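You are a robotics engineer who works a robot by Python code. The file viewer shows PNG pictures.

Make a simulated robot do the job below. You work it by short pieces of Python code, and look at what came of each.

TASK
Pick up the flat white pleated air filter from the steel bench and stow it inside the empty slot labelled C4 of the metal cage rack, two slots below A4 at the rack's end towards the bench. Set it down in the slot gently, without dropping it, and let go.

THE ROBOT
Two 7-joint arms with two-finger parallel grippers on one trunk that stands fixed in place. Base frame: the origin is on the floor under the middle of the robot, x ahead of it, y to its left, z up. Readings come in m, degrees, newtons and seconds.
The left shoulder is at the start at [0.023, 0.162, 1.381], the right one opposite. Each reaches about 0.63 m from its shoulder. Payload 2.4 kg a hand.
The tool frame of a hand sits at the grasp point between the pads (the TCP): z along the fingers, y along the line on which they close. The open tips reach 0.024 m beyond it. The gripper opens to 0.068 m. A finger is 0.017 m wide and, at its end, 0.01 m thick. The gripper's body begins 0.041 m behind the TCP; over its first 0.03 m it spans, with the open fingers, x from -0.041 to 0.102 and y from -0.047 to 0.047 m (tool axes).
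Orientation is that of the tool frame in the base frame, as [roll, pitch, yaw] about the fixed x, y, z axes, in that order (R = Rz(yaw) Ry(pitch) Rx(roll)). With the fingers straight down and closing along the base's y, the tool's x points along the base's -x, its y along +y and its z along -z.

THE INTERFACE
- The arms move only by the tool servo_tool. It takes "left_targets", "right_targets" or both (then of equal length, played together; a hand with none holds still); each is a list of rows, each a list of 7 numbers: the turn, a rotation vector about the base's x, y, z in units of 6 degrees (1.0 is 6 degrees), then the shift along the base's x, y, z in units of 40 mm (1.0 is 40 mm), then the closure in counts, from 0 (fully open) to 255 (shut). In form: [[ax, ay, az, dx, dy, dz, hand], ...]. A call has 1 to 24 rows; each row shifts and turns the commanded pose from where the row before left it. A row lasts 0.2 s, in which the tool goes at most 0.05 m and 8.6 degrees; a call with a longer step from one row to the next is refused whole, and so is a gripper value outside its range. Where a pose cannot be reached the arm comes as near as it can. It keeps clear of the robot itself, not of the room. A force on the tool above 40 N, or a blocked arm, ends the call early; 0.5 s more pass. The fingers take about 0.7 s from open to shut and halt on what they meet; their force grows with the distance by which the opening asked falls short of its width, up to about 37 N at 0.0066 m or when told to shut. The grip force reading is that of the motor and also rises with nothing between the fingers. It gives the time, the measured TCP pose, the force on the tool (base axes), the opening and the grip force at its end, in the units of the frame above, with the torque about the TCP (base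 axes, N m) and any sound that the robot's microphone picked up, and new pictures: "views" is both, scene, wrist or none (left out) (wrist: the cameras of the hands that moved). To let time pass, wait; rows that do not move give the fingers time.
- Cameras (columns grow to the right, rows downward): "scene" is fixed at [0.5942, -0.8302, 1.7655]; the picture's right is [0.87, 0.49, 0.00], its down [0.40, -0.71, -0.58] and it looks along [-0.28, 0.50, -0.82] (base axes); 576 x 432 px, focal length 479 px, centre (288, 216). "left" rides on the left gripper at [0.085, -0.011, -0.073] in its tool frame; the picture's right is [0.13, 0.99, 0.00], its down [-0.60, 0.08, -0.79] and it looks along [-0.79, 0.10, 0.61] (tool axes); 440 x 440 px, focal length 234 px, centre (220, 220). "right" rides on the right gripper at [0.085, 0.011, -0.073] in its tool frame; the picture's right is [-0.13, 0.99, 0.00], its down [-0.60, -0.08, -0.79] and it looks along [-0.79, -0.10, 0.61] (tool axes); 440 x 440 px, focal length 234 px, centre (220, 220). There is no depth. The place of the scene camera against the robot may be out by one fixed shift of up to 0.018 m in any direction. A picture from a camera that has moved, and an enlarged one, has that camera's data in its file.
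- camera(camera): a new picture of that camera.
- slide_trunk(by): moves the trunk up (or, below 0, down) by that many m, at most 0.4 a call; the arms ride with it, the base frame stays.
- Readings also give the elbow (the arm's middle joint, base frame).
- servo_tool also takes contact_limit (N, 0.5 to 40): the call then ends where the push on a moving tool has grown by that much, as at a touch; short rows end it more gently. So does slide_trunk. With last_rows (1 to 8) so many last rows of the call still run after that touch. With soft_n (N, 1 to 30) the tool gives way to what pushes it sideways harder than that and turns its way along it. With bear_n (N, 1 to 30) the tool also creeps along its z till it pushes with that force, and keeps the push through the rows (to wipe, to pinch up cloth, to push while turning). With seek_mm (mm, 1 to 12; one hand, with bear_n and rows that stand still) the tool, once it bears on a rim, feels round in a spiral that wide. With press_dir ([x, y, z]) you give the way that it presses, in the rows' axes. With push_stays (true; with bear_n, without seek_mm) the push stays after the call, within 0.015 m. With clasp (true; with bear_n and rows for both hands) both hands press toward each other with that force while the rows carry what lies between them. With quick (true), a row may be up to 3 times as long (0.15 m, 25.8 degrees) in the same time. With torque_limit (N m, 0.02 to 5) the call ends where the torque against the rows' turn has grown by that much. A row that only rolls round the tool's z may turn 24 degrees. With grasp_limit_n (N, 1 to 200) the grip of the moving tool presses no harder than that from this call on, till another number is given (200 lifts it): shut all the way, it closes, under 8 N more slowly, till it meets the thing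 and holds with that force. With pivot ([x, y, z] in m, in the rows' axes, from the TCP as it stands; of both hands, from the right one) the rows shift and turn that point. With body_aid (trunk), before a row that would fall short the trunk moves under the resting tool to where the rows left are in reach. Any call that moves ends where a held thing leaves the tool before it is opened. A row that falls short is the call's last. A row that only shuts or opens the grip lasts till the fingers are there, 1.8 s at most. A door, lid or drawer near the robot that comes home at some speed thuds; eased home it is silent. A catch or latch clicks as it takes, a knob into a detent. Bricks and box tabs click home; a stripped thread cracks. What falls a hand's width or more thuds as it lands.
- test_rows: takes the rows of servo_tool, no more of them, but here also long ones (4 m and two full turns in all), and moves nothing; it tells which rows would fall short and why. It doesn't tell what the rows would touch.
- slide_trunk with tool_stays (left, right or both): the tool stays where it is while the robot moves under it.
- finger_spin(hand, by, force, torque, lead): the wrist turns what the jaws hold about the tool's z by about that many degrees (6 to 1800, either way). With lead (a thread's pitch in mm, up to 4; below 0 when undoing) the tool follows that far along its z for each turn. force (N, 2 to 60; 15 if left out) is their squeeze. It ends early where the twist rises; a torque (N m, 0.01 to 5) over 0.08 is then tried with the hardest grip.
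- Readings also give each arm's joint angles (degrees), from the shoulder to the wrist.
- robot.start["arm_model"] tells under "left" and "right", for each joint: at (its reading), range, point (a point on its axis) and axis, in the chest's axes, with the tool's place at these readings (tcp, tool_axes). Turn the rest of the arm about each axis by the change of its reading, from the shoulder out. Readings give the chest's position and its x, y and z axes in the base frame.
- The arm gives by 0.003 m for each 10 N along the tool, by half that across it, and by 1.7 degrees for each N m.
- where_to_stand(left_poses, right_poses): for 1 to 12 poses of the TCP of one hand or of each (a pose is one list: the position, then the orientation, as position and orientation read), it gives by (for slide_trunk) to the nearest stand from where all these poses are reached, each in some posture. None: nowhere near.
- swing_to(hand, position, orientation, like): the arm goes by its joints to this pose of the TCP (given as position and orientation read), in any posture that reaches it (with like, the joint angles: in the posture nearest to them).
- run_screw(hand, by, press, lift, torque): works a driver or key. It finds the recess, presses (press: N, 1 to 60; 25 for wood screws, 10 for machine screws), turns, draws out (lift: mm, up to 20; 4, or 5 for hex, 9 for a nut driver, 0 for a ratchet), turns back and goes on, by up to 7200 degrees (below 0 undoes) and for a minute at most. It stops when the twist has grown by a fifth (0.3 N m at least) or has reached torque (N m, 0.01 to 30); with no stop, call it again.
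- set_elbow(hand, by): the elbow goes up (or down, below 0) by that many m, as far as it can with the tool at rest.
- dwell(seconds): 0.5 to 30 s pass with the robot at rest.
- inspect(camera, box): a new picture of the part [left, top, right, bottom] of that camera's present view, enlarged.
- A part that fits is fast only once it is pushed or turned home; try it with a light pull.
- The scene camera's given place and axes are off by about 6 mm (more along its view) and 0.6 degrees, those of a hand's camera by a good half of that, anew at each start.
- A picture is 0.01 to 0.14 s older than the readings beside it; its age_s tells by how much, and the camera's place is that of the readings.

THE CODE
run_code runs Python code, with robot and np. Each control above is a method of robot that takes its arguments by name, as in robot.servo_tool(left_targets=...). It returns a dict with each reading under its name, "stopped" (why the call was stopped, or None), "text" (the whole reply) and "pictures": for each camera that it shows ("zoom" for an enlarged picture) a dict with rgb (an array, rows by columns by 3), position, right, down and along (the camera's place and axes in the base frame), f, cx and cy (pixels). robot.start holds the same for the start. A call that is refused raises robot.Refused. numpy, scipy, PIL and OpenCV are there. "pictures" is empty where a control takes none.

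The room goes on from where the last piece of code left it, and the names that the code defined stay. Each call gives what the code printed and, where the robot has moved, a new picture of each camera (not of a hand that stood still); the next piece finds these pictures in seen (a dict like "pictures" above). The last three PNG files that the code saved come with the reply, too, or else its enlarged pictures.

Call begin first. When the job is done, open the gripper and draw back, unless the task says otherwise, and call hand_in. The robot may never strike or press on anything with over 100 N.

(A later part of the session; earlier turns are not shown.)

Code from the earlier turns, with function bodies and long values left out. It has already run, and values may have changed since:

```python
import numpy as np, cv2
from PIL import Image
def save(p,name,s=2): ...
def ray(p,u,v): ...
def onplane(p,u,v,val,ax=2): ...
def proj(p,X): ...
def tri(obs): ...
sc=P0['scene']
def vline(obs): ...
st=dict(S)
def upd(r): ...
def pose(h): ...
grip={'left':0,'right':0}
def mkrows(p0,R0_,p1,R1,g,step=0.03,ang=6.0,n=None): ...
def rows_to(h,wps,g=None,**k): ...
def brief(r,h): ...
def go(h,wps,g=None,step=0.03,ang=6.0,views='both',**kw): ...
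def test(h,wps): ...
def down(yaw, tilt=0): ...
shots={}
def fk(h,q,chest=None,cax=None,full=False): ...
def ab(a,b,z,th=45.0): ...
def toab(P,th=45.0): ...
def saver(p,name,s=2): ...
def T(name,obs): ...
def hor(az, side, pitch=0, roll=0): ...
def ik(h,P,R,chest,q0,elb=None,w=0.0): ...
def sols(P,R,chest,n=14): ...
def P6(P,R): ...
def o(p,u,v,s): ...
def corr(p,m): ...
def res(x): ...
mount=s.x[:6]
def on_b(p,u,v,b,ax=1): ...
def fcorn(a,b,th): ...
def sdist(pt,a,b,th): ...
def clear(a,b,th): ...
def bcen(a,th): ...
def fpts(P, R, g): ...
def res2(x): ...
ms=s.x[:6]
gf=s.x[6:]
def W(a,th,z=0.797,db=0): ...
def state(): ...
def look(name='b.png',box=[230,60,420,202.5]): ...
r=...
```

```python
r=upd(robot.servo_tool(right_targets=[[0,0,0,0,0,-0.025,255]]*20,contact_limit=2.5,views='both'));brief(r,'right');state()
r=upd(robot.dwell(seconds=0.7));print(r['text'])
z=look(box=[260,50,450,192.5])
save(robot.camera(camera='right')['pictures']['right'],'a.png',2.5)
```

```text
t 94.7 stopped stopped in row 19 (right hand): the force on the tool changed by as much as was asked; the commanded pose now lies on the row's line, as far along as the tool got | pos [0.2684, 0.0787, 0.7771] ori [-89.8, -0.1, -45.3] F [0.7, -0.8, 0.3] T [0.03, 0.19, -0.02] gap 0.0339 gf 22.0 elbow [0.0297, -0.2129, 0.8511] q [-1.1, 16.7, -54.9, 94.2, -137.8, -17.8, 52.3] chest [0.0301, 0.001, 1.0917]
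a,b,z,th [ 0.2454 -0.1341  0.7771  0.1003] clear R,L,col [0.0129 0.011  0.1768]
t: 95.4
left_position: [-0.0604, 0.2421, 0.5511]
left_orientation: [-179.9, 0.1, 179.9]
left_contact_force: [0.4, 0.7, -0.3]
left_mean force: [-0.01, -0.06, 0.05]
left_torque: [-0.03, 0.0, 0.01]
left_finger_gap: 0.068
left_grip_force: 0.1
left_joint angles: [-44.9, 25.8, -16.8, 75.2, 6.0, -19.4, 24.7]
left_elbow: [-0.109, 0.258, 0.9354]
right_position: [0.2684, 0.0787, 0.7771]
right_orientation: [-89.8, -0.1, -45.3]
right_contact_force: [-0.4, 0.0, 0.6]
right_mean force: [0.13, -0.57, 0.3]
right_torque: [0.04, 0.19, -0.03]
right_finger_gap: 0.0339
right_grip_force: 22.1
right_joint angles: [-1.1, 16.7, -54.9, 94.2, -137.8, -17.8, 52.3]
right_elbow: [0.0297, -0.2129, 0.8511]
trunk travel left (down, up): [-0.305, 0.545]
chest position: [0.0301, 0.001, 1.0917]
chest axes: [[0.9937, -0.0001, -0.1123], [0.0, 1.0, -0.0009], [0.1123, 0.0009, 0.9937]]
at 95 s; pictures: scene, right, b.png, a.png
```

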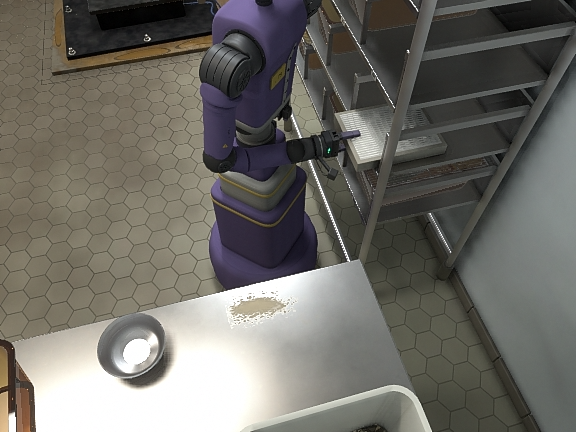

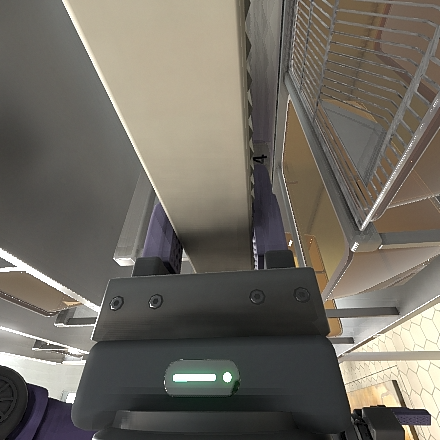

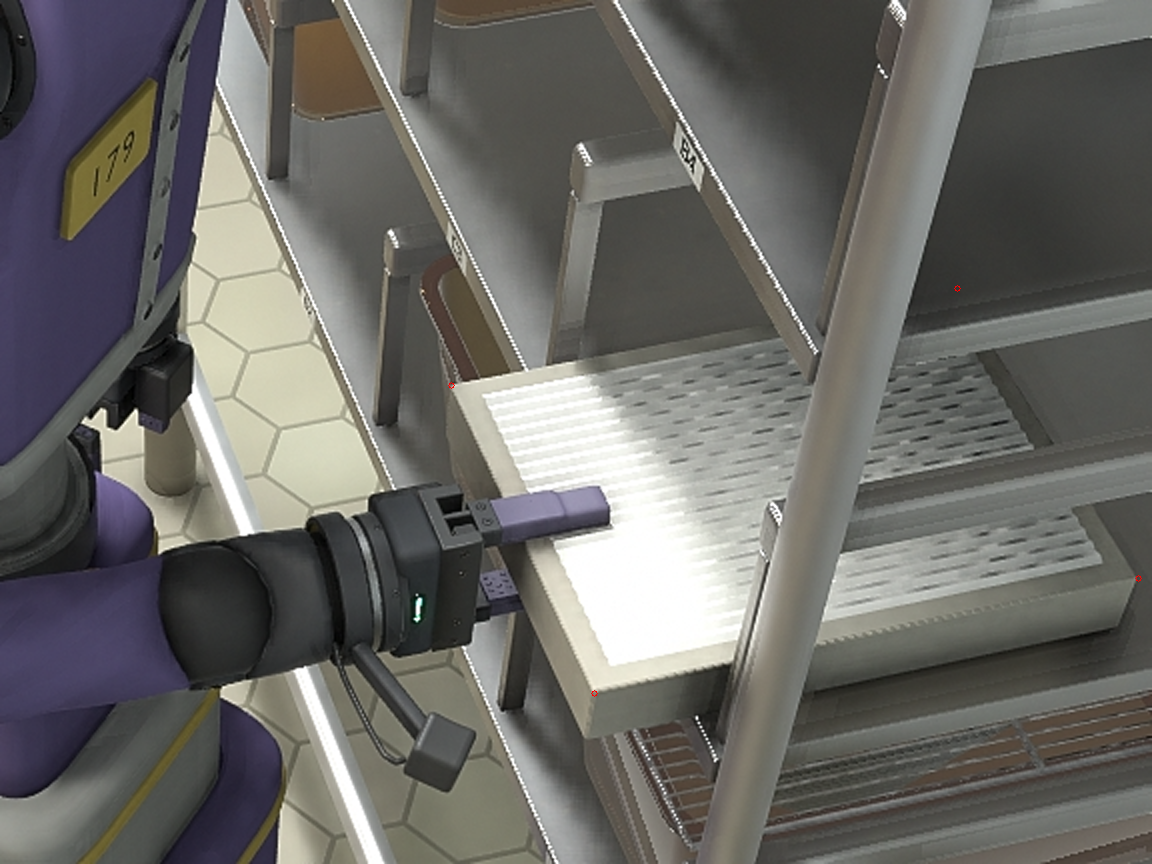

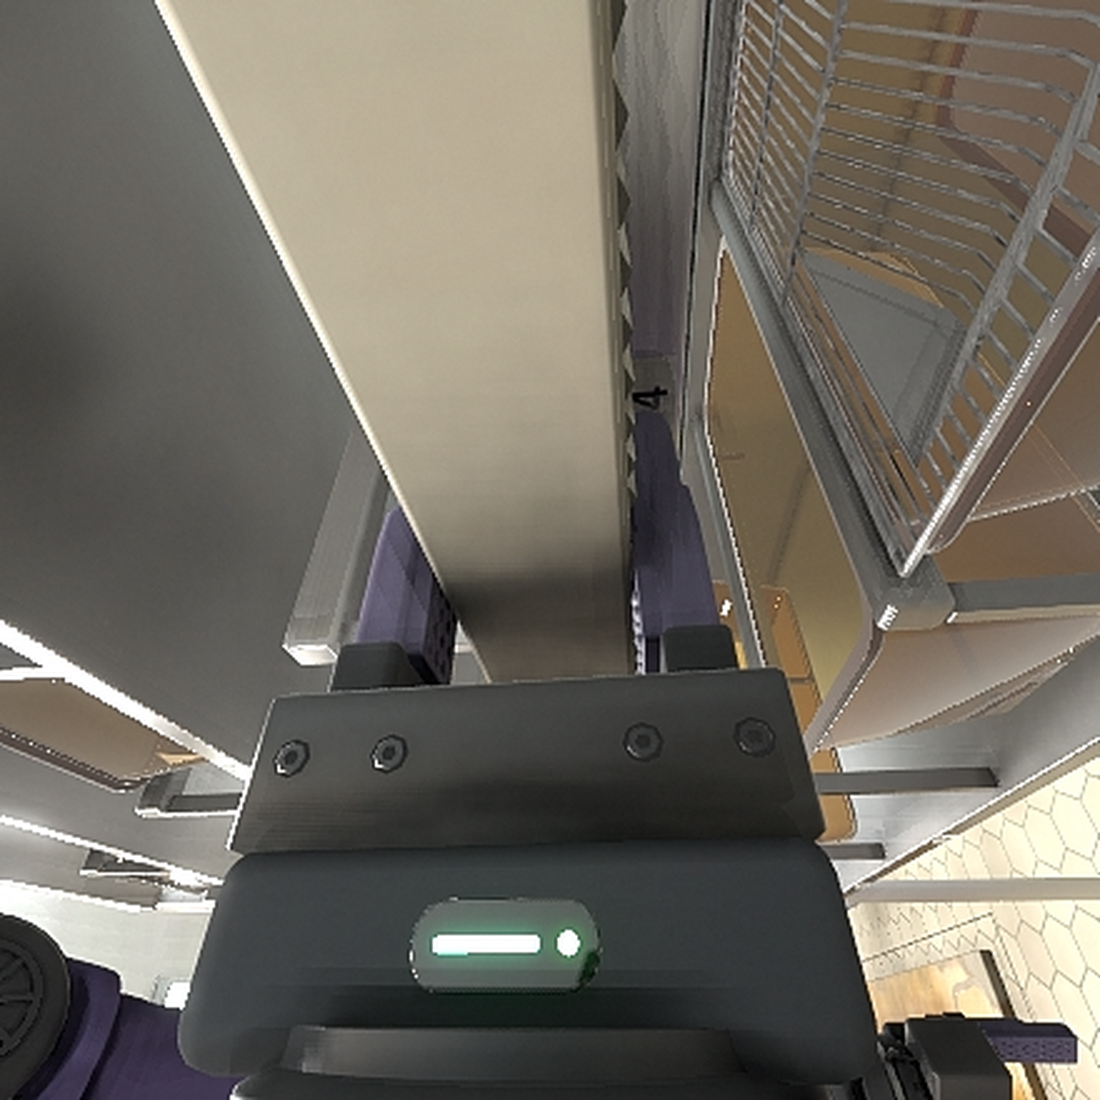

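```python
r=upd(robot.servo_tool(right_targets=[[0,0,0,0,0,-0.0125,255]]*2+[[0,0,0,0,0,0,255]]*3));brief(r,'right');print(r.get('right_mean force'))
r=upd(robot.servo_tool(right_targets=[[0,0,0,0,0,0,g] for g in (135,128,120,110,95,75,50,25,0,0)],views='both'));grip['right']=0;print(r['text'])
z=look('a.png',box=[260,50,450,192.5])
P,R=pose('right')
r=go('right',[(ab(0.175,-0.135,P[2]),hor(45,-1))],step=0.008,contact_limit=3)
z=robot.inspect(camera='scene',box=[260,50,450,192.5]);save(z['pictures']['zoom'],'b.png');shots['j1']=z['pictures']['zoom'];shots['j1r']=r['pictures']['right']
```

```text
t 96.5 stopped None | pos [0.2681, 0.0774, 0.7767] ori [-89.6, 0.1, -45.4] F [-0.1, 1.9, 3.2] T [0.16, 0.15, 0.01] gap 0.0339 gf 22.4 elbow [0.0314, -0.2081, 0.8536] q [-0.9, 16.9, -55.2, 94.0, -137.7, -18.3, 52.7] chest [0.0297, 0.0013, 1.0917]
[-0.95, 1.38, 2.58]
t: 99.7
left_position: [-0.0604, 0.2422, 0.5511]
left_orientation: [-179.9, 0.1, 179.9]
left_contact_force: [0.2, -0.1, 0.8]
left_mean force: [-0.06, 0.1, 0.02]
left_torque: [0.04, 0.0, 0.01]
left_finger_gap: 0.068
left_grip_force: 0.0
left_joint angles: [-45.0, 25.8, -16.8, 75.2, 6.0, -19.4, 24.7]
left_elbow: [-0.109, 0.258, 0.9354]
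right_position: [0.2681, 0.0777, 0.777]
right_orientation: [-89.8, 0.2, -45.3]
right_contact_force: [0.2, 0.4, -0.5]
right_mean force: [0.15, -0.05, 0.07]
right_torque: [0.03, 0.02, 0.04]
right_finger_gap: 0.0679
right_grip_force: 0.1
right_joint angles: [-1.0, 16.8, -55.1, 94.2, -137.4, -18.0, 52.3]
right_elbow: [0.0314, -0.2081, 0.8536]
right joints allow a turn about the tool's z of: [140.0, -240.0]
trunk travel left (down, up): [-0.305, 0.545]
chest position: [0.03, 0.0011, 1.0917]
chest axes: [[0.9937, -0.0001, -0.1123], [0.0, 1.0, -0.001], [0.1123, 0.001, 0.9937]]
t 103.6 stopped None | pos [0.2211, 0.0274, 0.7738] ori [-89.8, -0.4, -45.3] F [0.1, -0.1, 0.9] T [-0.02, -0.04, 0.0] gap 0.0679 gf 0.0 elbow [0.0064, -0.2613, 0.8735] q [-8.7, 29.6, -57.0, 102.8, -137.5, -25.6, 52.6] chest [0.0297, 0.0007, 1.0917]
at 104 s; pictures: scene, right, a.png, b.png
```

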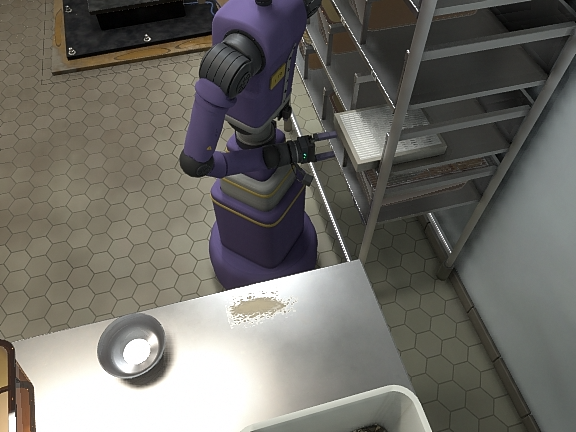

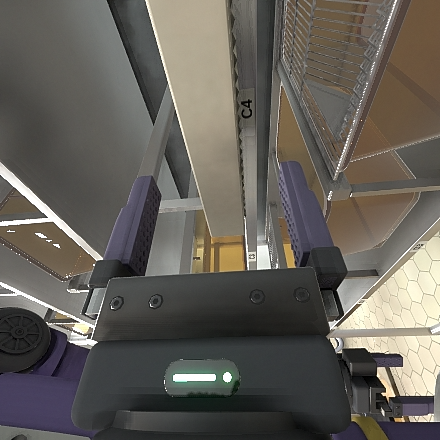

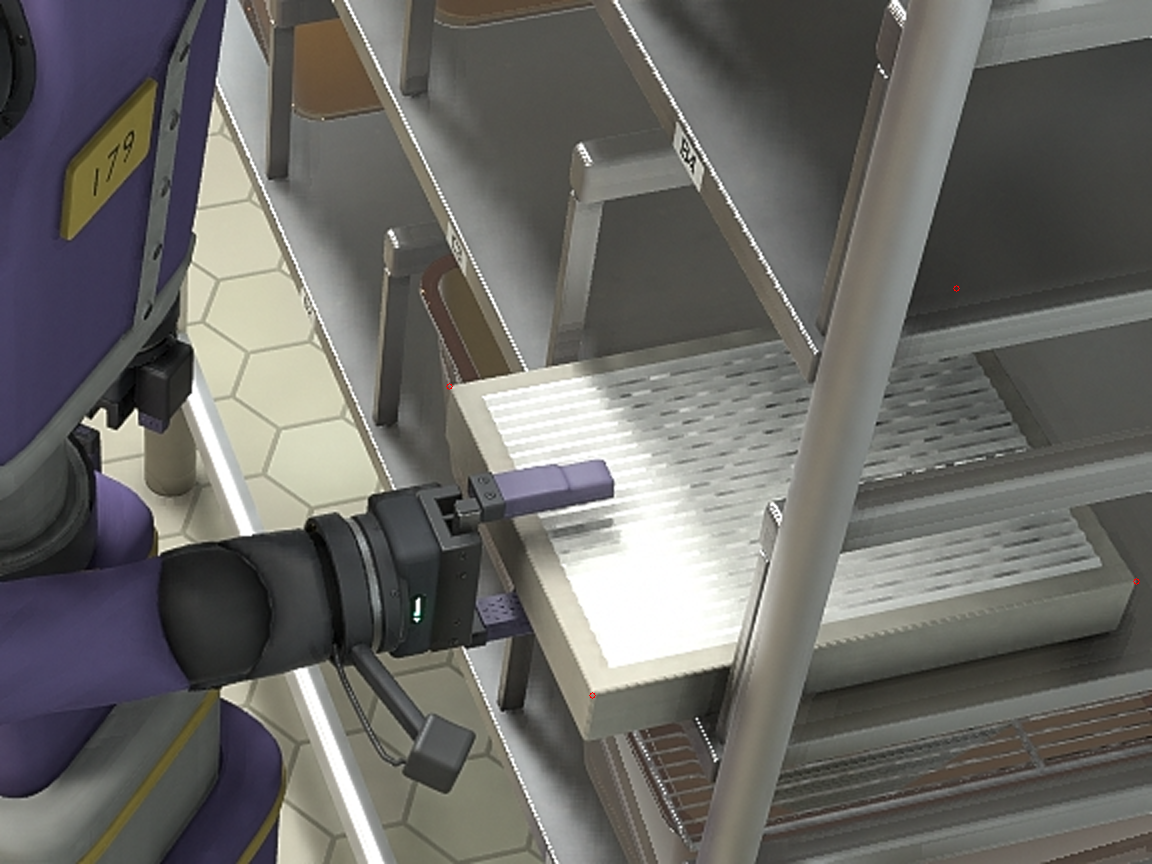

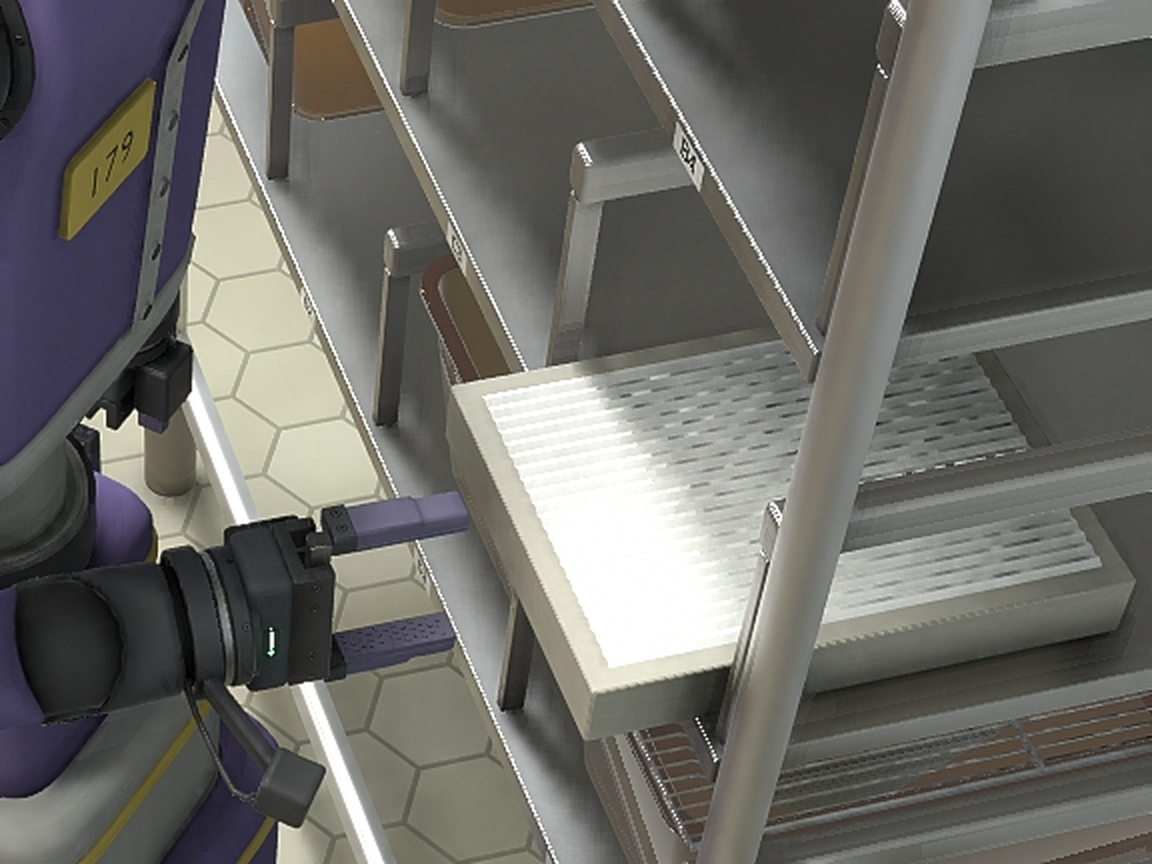

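```python
Rpush=hor(45,-1,0,-90)
w=[(ab(0.175,-0.136,0.78),hor(45,-1,0,-45)),(ab(0.18,-0.135,0.779),Rpush)]
t=test('right',w+[(ab(0.24,-0.135,0.779),Rpush),(ab(0.301,-0.135,0.779),Rpush)])
if 'every row' in t['text']:
    r=go('right',w,step=0.01,ang=6);print(toab(st['right_position']))
    shots['k1']=r['pictures']['right'];save(shots['k1'],'a.png',2.5)
```

```text
every row is in reach
t 107.1 stopped None | pos [0.2229, 0.0325, 0.7807] ori [108.4, -89.7, 116.4] F [-0.4, 0.2, -0.1] T [-0.01, 0.02, -0.01] gap 0.0679 gf 0.1 elbow [-0.0014, -0.2562, 0.8733] q [-11.1, 27.7, -53.3, 104.6, -141.3, -21.9, -35.5] chest [0.0297, 0.0008, 1.0915]
[ 0.1806 -0.1346  0.7807]
at 107 s; pictures: scene, right, a.png
```

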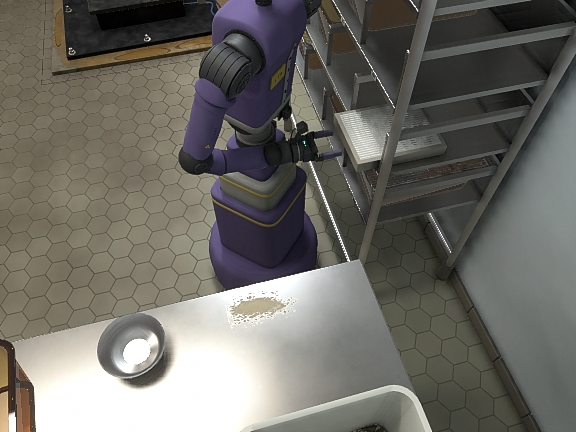

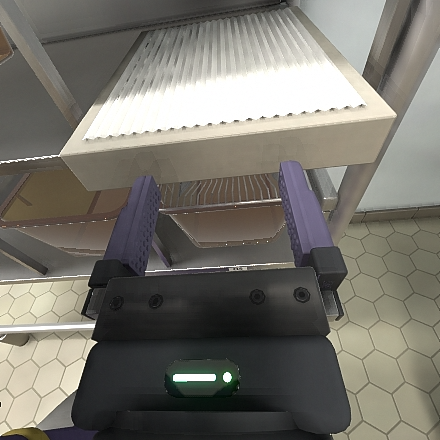

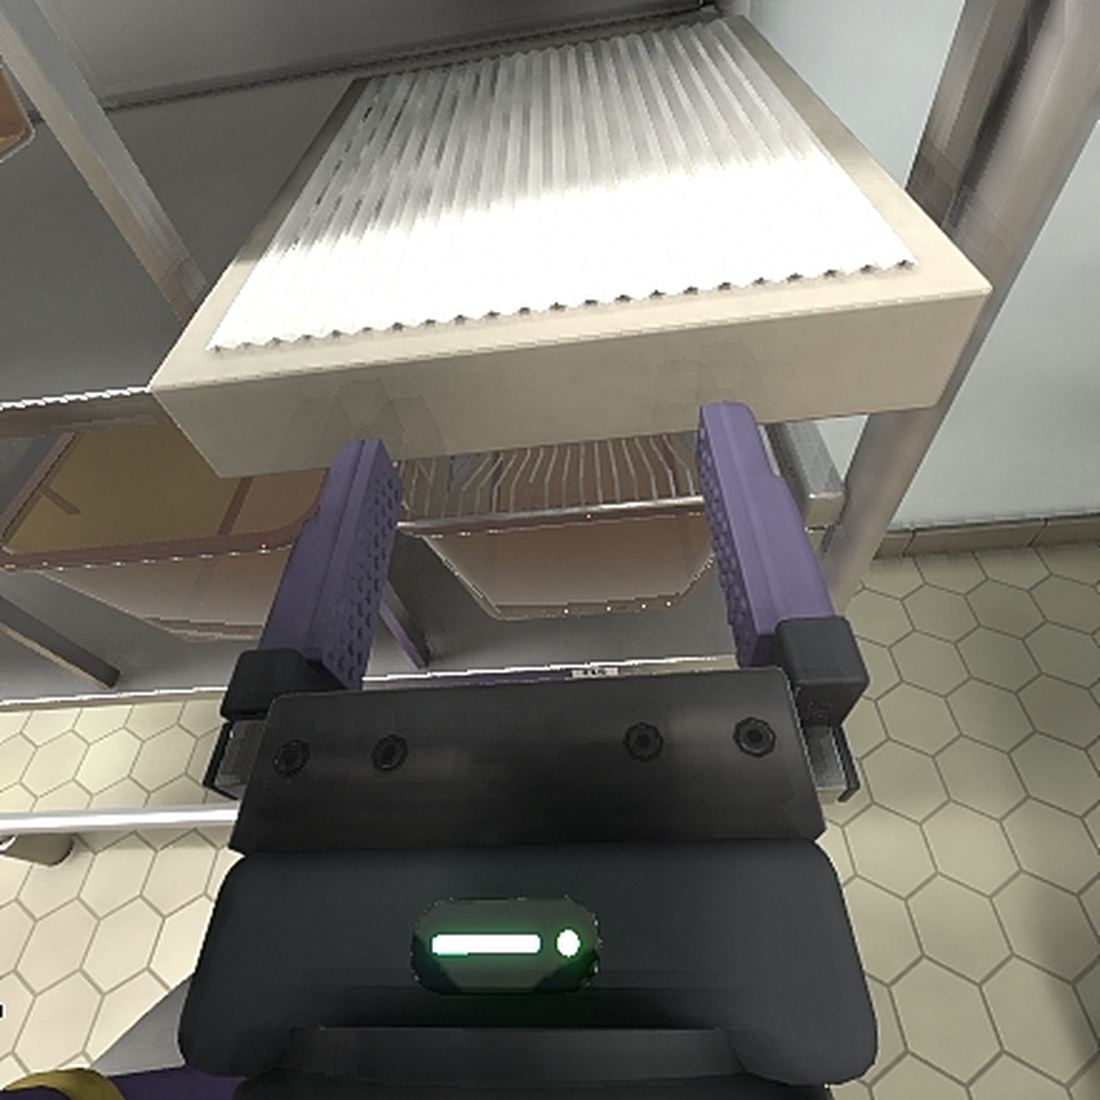

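```python
def on_z(p,u,v,z):
    o_,d=ray(corr(p,mount),u,v);return toab(o_+d*(z-o_[2])/d[2])
for u,v in((149,388),(991,291),(745,16),(357,77)): print(on_z(shots['k1'],u/2.5,v/2.5,0.7925))
r=go('right',[(ab(0.25,-0.135,0.779),Rpush)],step=0.004,contact_limit=5);print(toab(st['right_position']))
shots['k2']=r['pictures']['right'];save(shots['k2'],'a.png',2.5)
```

```text
[ 0.2286 -0.0399  0.7925]
[ 0.2284 -0.2368  0.7925]
[ 0.4865 -0.2384  0.7925]
[ 0.4902 -0.041   0.7925]
t 111.2 stopped None | pos [0.2717, 0.0817, 0.7774] ori [113.7, -89.9, 111.0] F [-0.6, 0.3, 0.1] T [-0.02, -0.01, -0.02] gap 0.0679 gf 0.0 elbow [0.0317, -0.2054, 0.8536] q [-1.5, 15.3, -53.6, 94.0, -139.8, -16.3, -36.6] chest [0.0299, 0.0011, 1.0915]
[ 0.2499 -0.1344  0.7774]
at 111 s; pictures: scene, right, a.png
```

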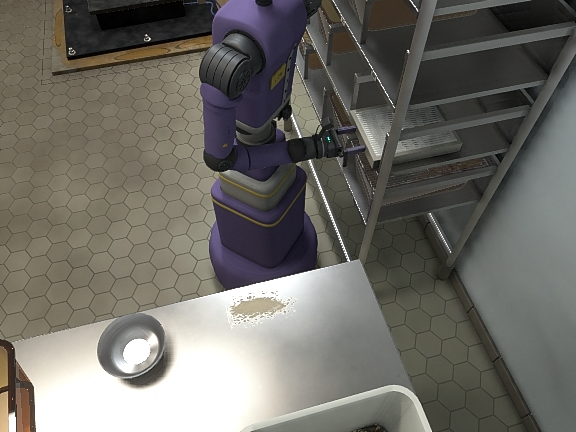

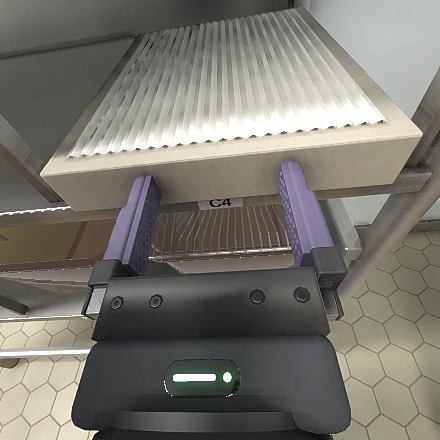

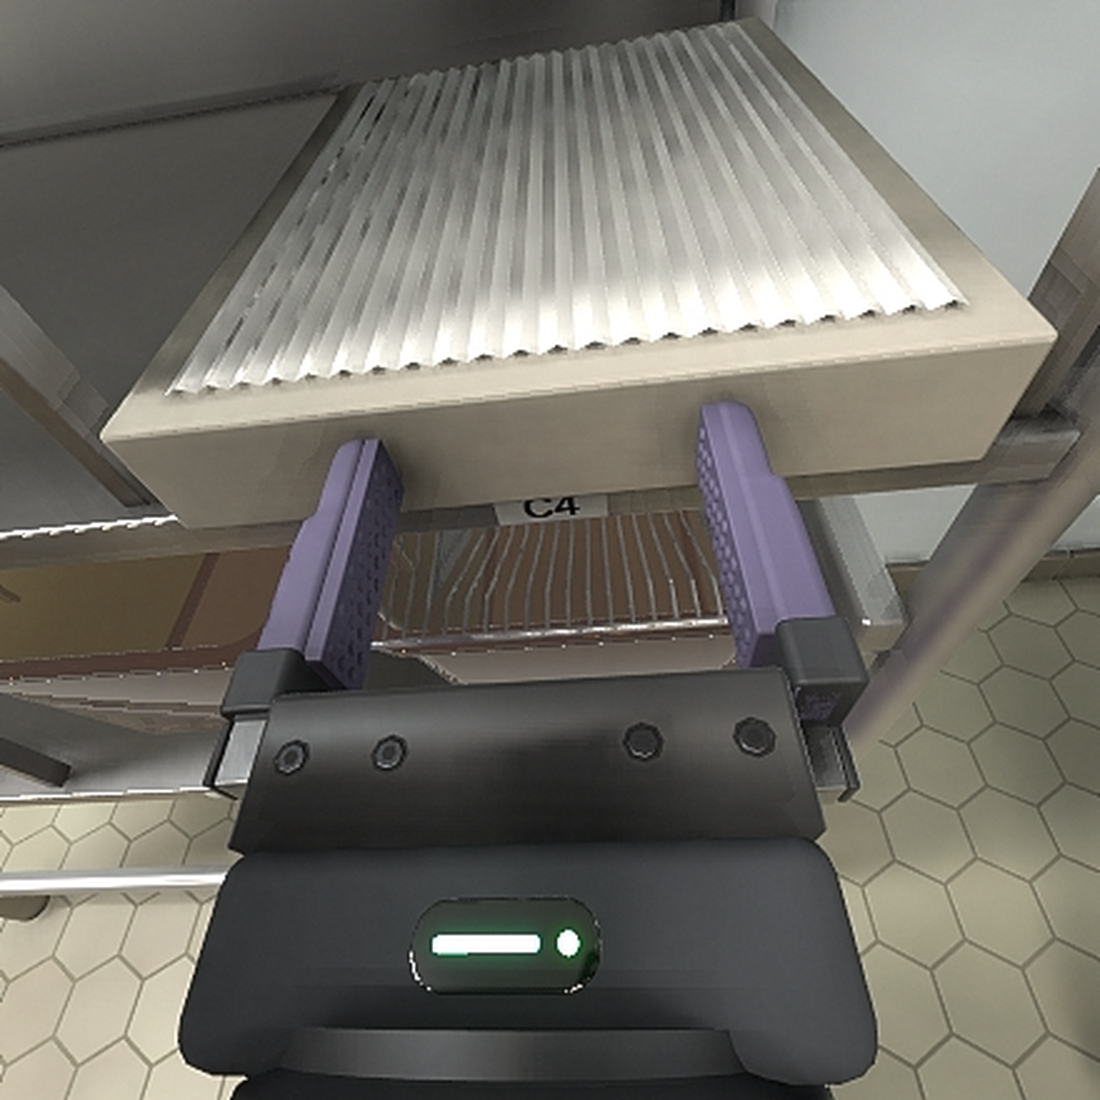

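```python
r=go('right',[(ab(0.298,-0.1345,0.779),Rpush)],step=0.004,contact_limit=5);print(toab(st['right_position']))
shots['k3']=r['pictures']['right']
r=go('right',[(ab(0.27,-0.1345,0.781),Rpush),(ab(0.17,-0.145,0.81),Rpush)],step=0.012);print(toab(st['right_position']))
shots['k4']=r['pictures']['right']
z=robot.inspect(camera='right',box=[70,0,370,300]);shots['k4z']=z['pictures']['zoom'];save(shots['k4z'],'a.png',2.5)
z=robot.inspect(camera='scene',box=[320,60,520,210]);shots['k4s']=z['pictures']['zoom'];save(shots['k4s'],'b.png')
```

```text
t 114.1 stopped None | pos [0.3058, 0.1138, 0.779] ori [-113.2, -89.9, -21.9] F [0.0, -0.9, 1.4] T [-0.04, 0.01, 0.02] gap 0.0679 gf 0.0 elbow [0.0619, -0.1731, 0.8516] q [5.7, 7.6, -53.9, 85.4, -138.5, -13.9, -36.4] chest [0.0303, 0.0014, 1.0915]
[ 0.2967 -0.1358  0.779 ]
t 116.9 stopped None | pos [0.224, 0.0193, 0.8118] ori [-26.9, -89.9, -107.7] F [-0.2, -0.5, 0.0] T [0.01, 0.02, -0.02] gap 0.0679 gf 0.0 elbow [-0.0096, -0.2715, 0.8836] q [-14.5, 32.2, -49.5, 115.1, -136.7, -16.4, -39.0] chest [0.0276, 0.0003, 1.0912]
[ 0.172  -0.1447  0.8118]
at 117 s; pictures: scene, right, a.png, b.png
```

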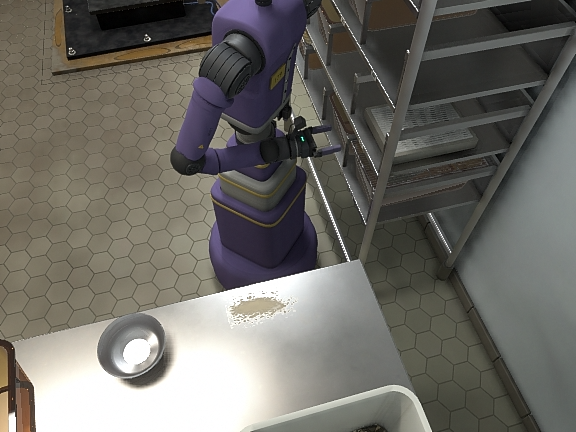

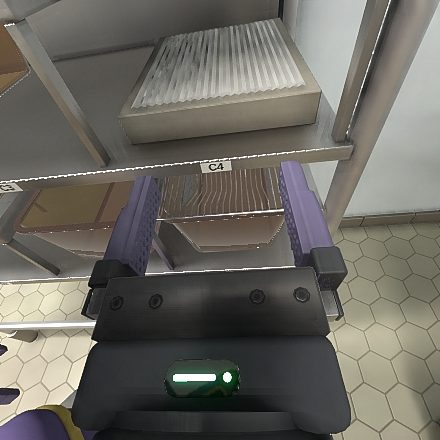

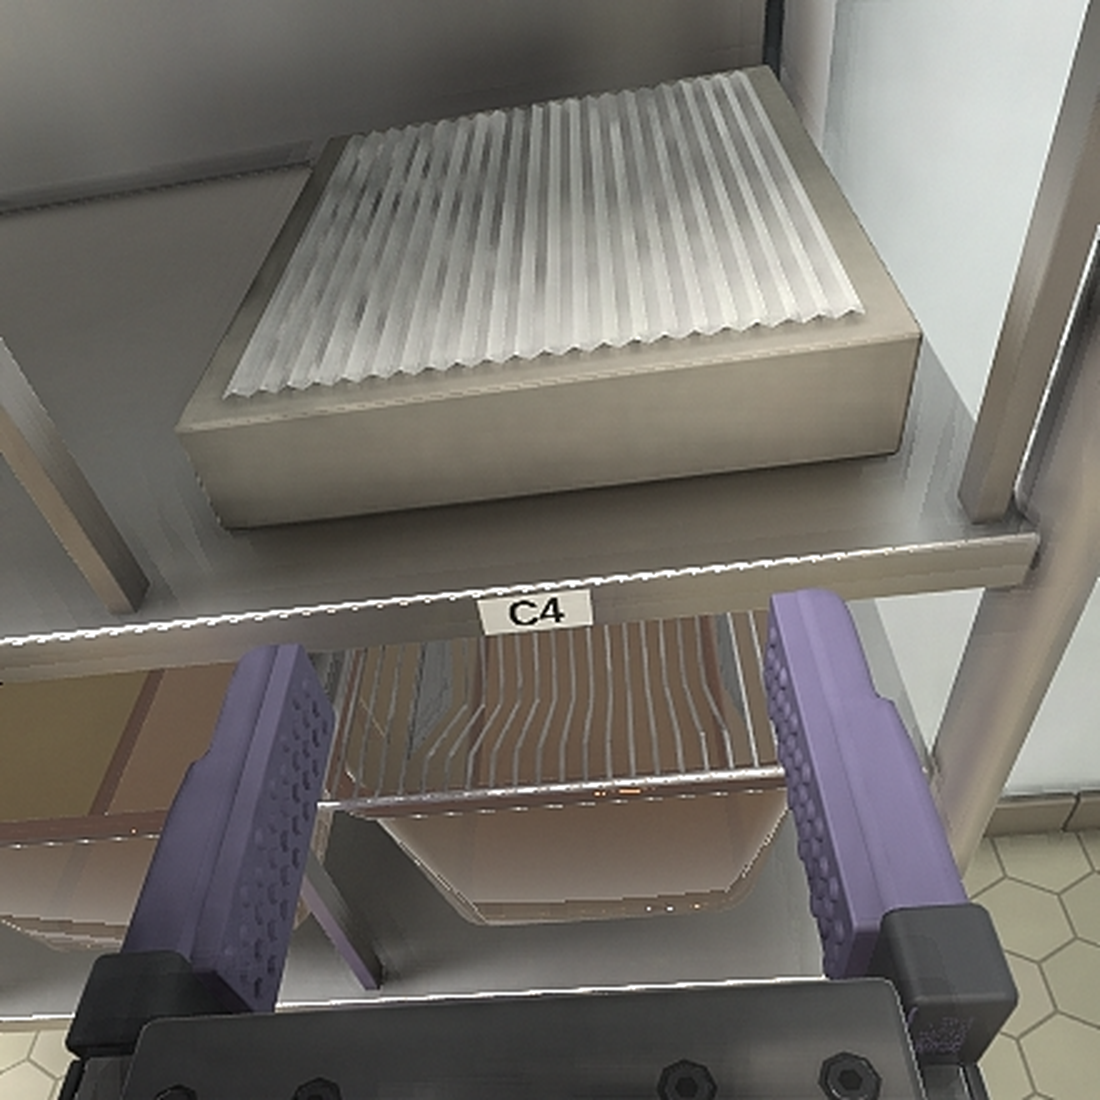

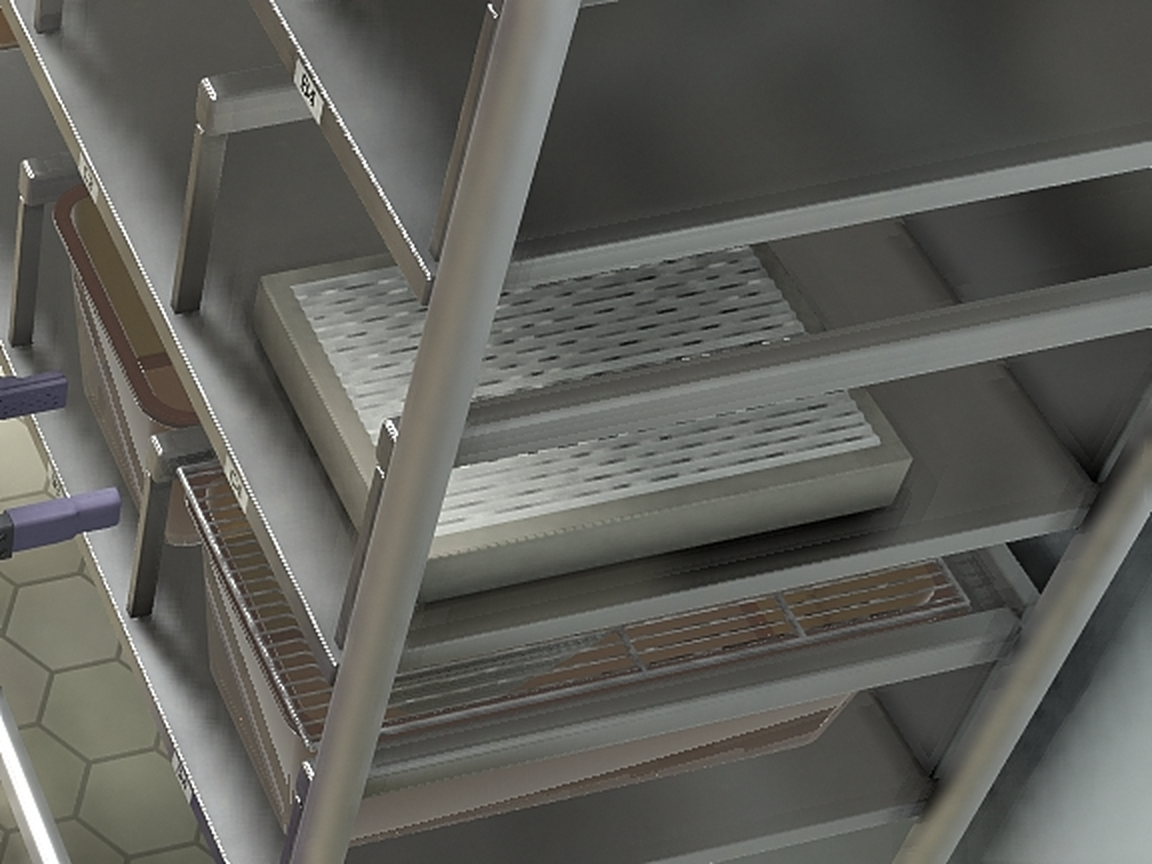

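```python
K=shots['k4z']
for u,v in((177,430),(921,333),(768,65),(332,137)): print(on_z(K,u/2.5,v/2.5,0.7925))
w=[(ab(0.07,-0.25,0.84),hor(40,-1,0,-90))]
t=test('right',w)
if 'every row' in t['text']: r=go('right',w,step=0.02)
r=upd(robot.dwell(seconds=2));print(r['text'])
z=robot.inspect(camera='scene',box=[320,60,520,210])['pictures']['zoom'];save(z,'b.png',1.5)
now=robot.camera(camera='scene')['pictures']['scene']
Image.fromarray(np.hstack([np.array(sc['rgb']),np.array(now['rgb'])]).astype(np.uint8)).save('a.png')
```

```text
[ 0.318  -0.0428  0.7925]
[ 0.3204 -0.2362  0.7925]
[ 0.5759 -0.2365  0.7925]
[ 0.5715 -0.0431  0.7925]
every row is in reach
t 118.9 stopped None | pos [0.2254, -0.1296, 0.8383] ori [-28.3, -89.7, -111.8] F [0.0, 0.9, -0.6] T [0.0, 0.01, 0.01] gap 0.0679 gf 0.1 elbow [0.0013, -0.3714, 0.9831] q [-27.5, 65.3, -36.2, 122.7, -130.5, -38.6, -24.1] chest [0.0284, -0.0002, 1.0924]
t: 120.9
left_position: [-0.0617, 0.2412, 0.5507]
left_orientation: [-179.9, 0.1, 179.9]
left_contact_force: [0.7, -0.1, 0.2]
left_mean force: [0.04, 0.21, 0.1]
left_torque: [0.0, -0.01, 0.02]
left_finger_gap: 0.068
left_grip_force: 0.0
left_joint angles: [-44.8, 25.8, -16.9, 74.9, 6.0, -19.3, 24.7]
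left_elbow: [-0.1092, 0.2599, 0.9346]
right_position: [0.2254, -0.1292, 0.8388]
right_orientation: [-23.4, -89.7, -116.8]
right_contact_force: [-0.2, -0.2, -0.3]
right_mean force: [0.08, 0.07, 0.03]
right_torque: [-0.03, 0.03, -0.01]
right_finger_gap: 0.0679
right_grip_force: 0.1
right_joint angles: [-27.6, 65.3, -36.1, 122.9, -130.3, -38.5, -24.3]
right_elbow: [0.0013, -0.3714, 0.9831]
trunk travel left (down, up): [-0.305, 0.545]
chest position: [0.0284, -0.0001, 1.0925]
chest axes: [[0.9938, 0.0, -0.1115], [0.0, 1.0, 0.0004], [0.1115, -0.0004, 0.9938]]
at 121 s; pictures: scene, right, b.png, a.png
```

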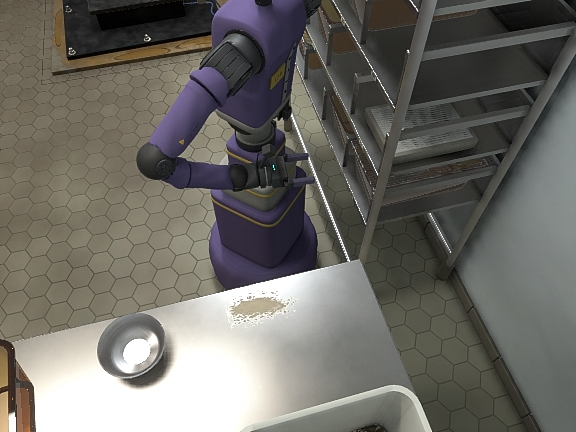

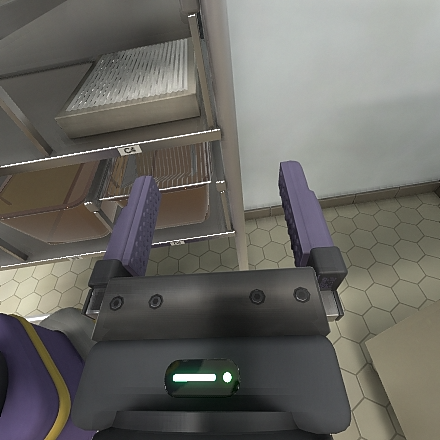

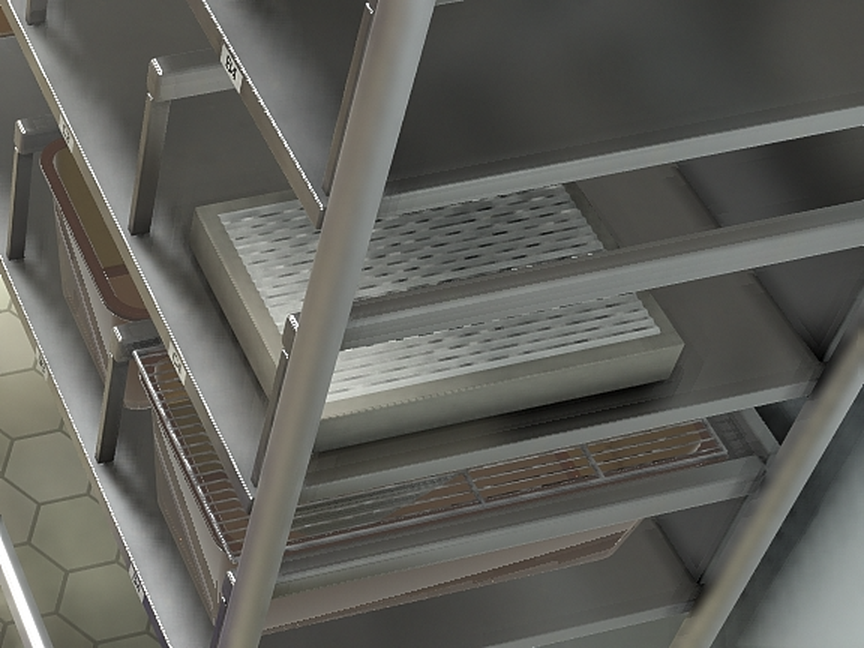

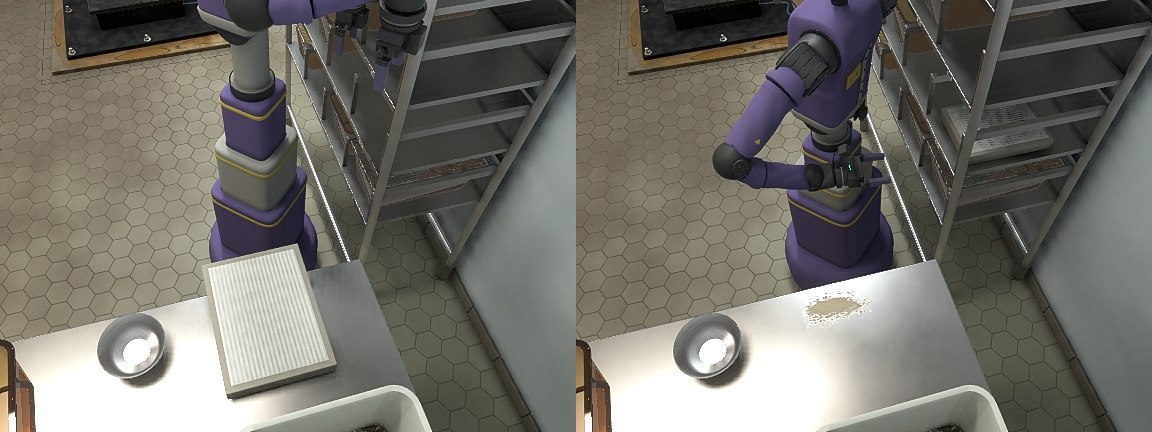

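Request:
hand_in()

```text
Handed in.
```

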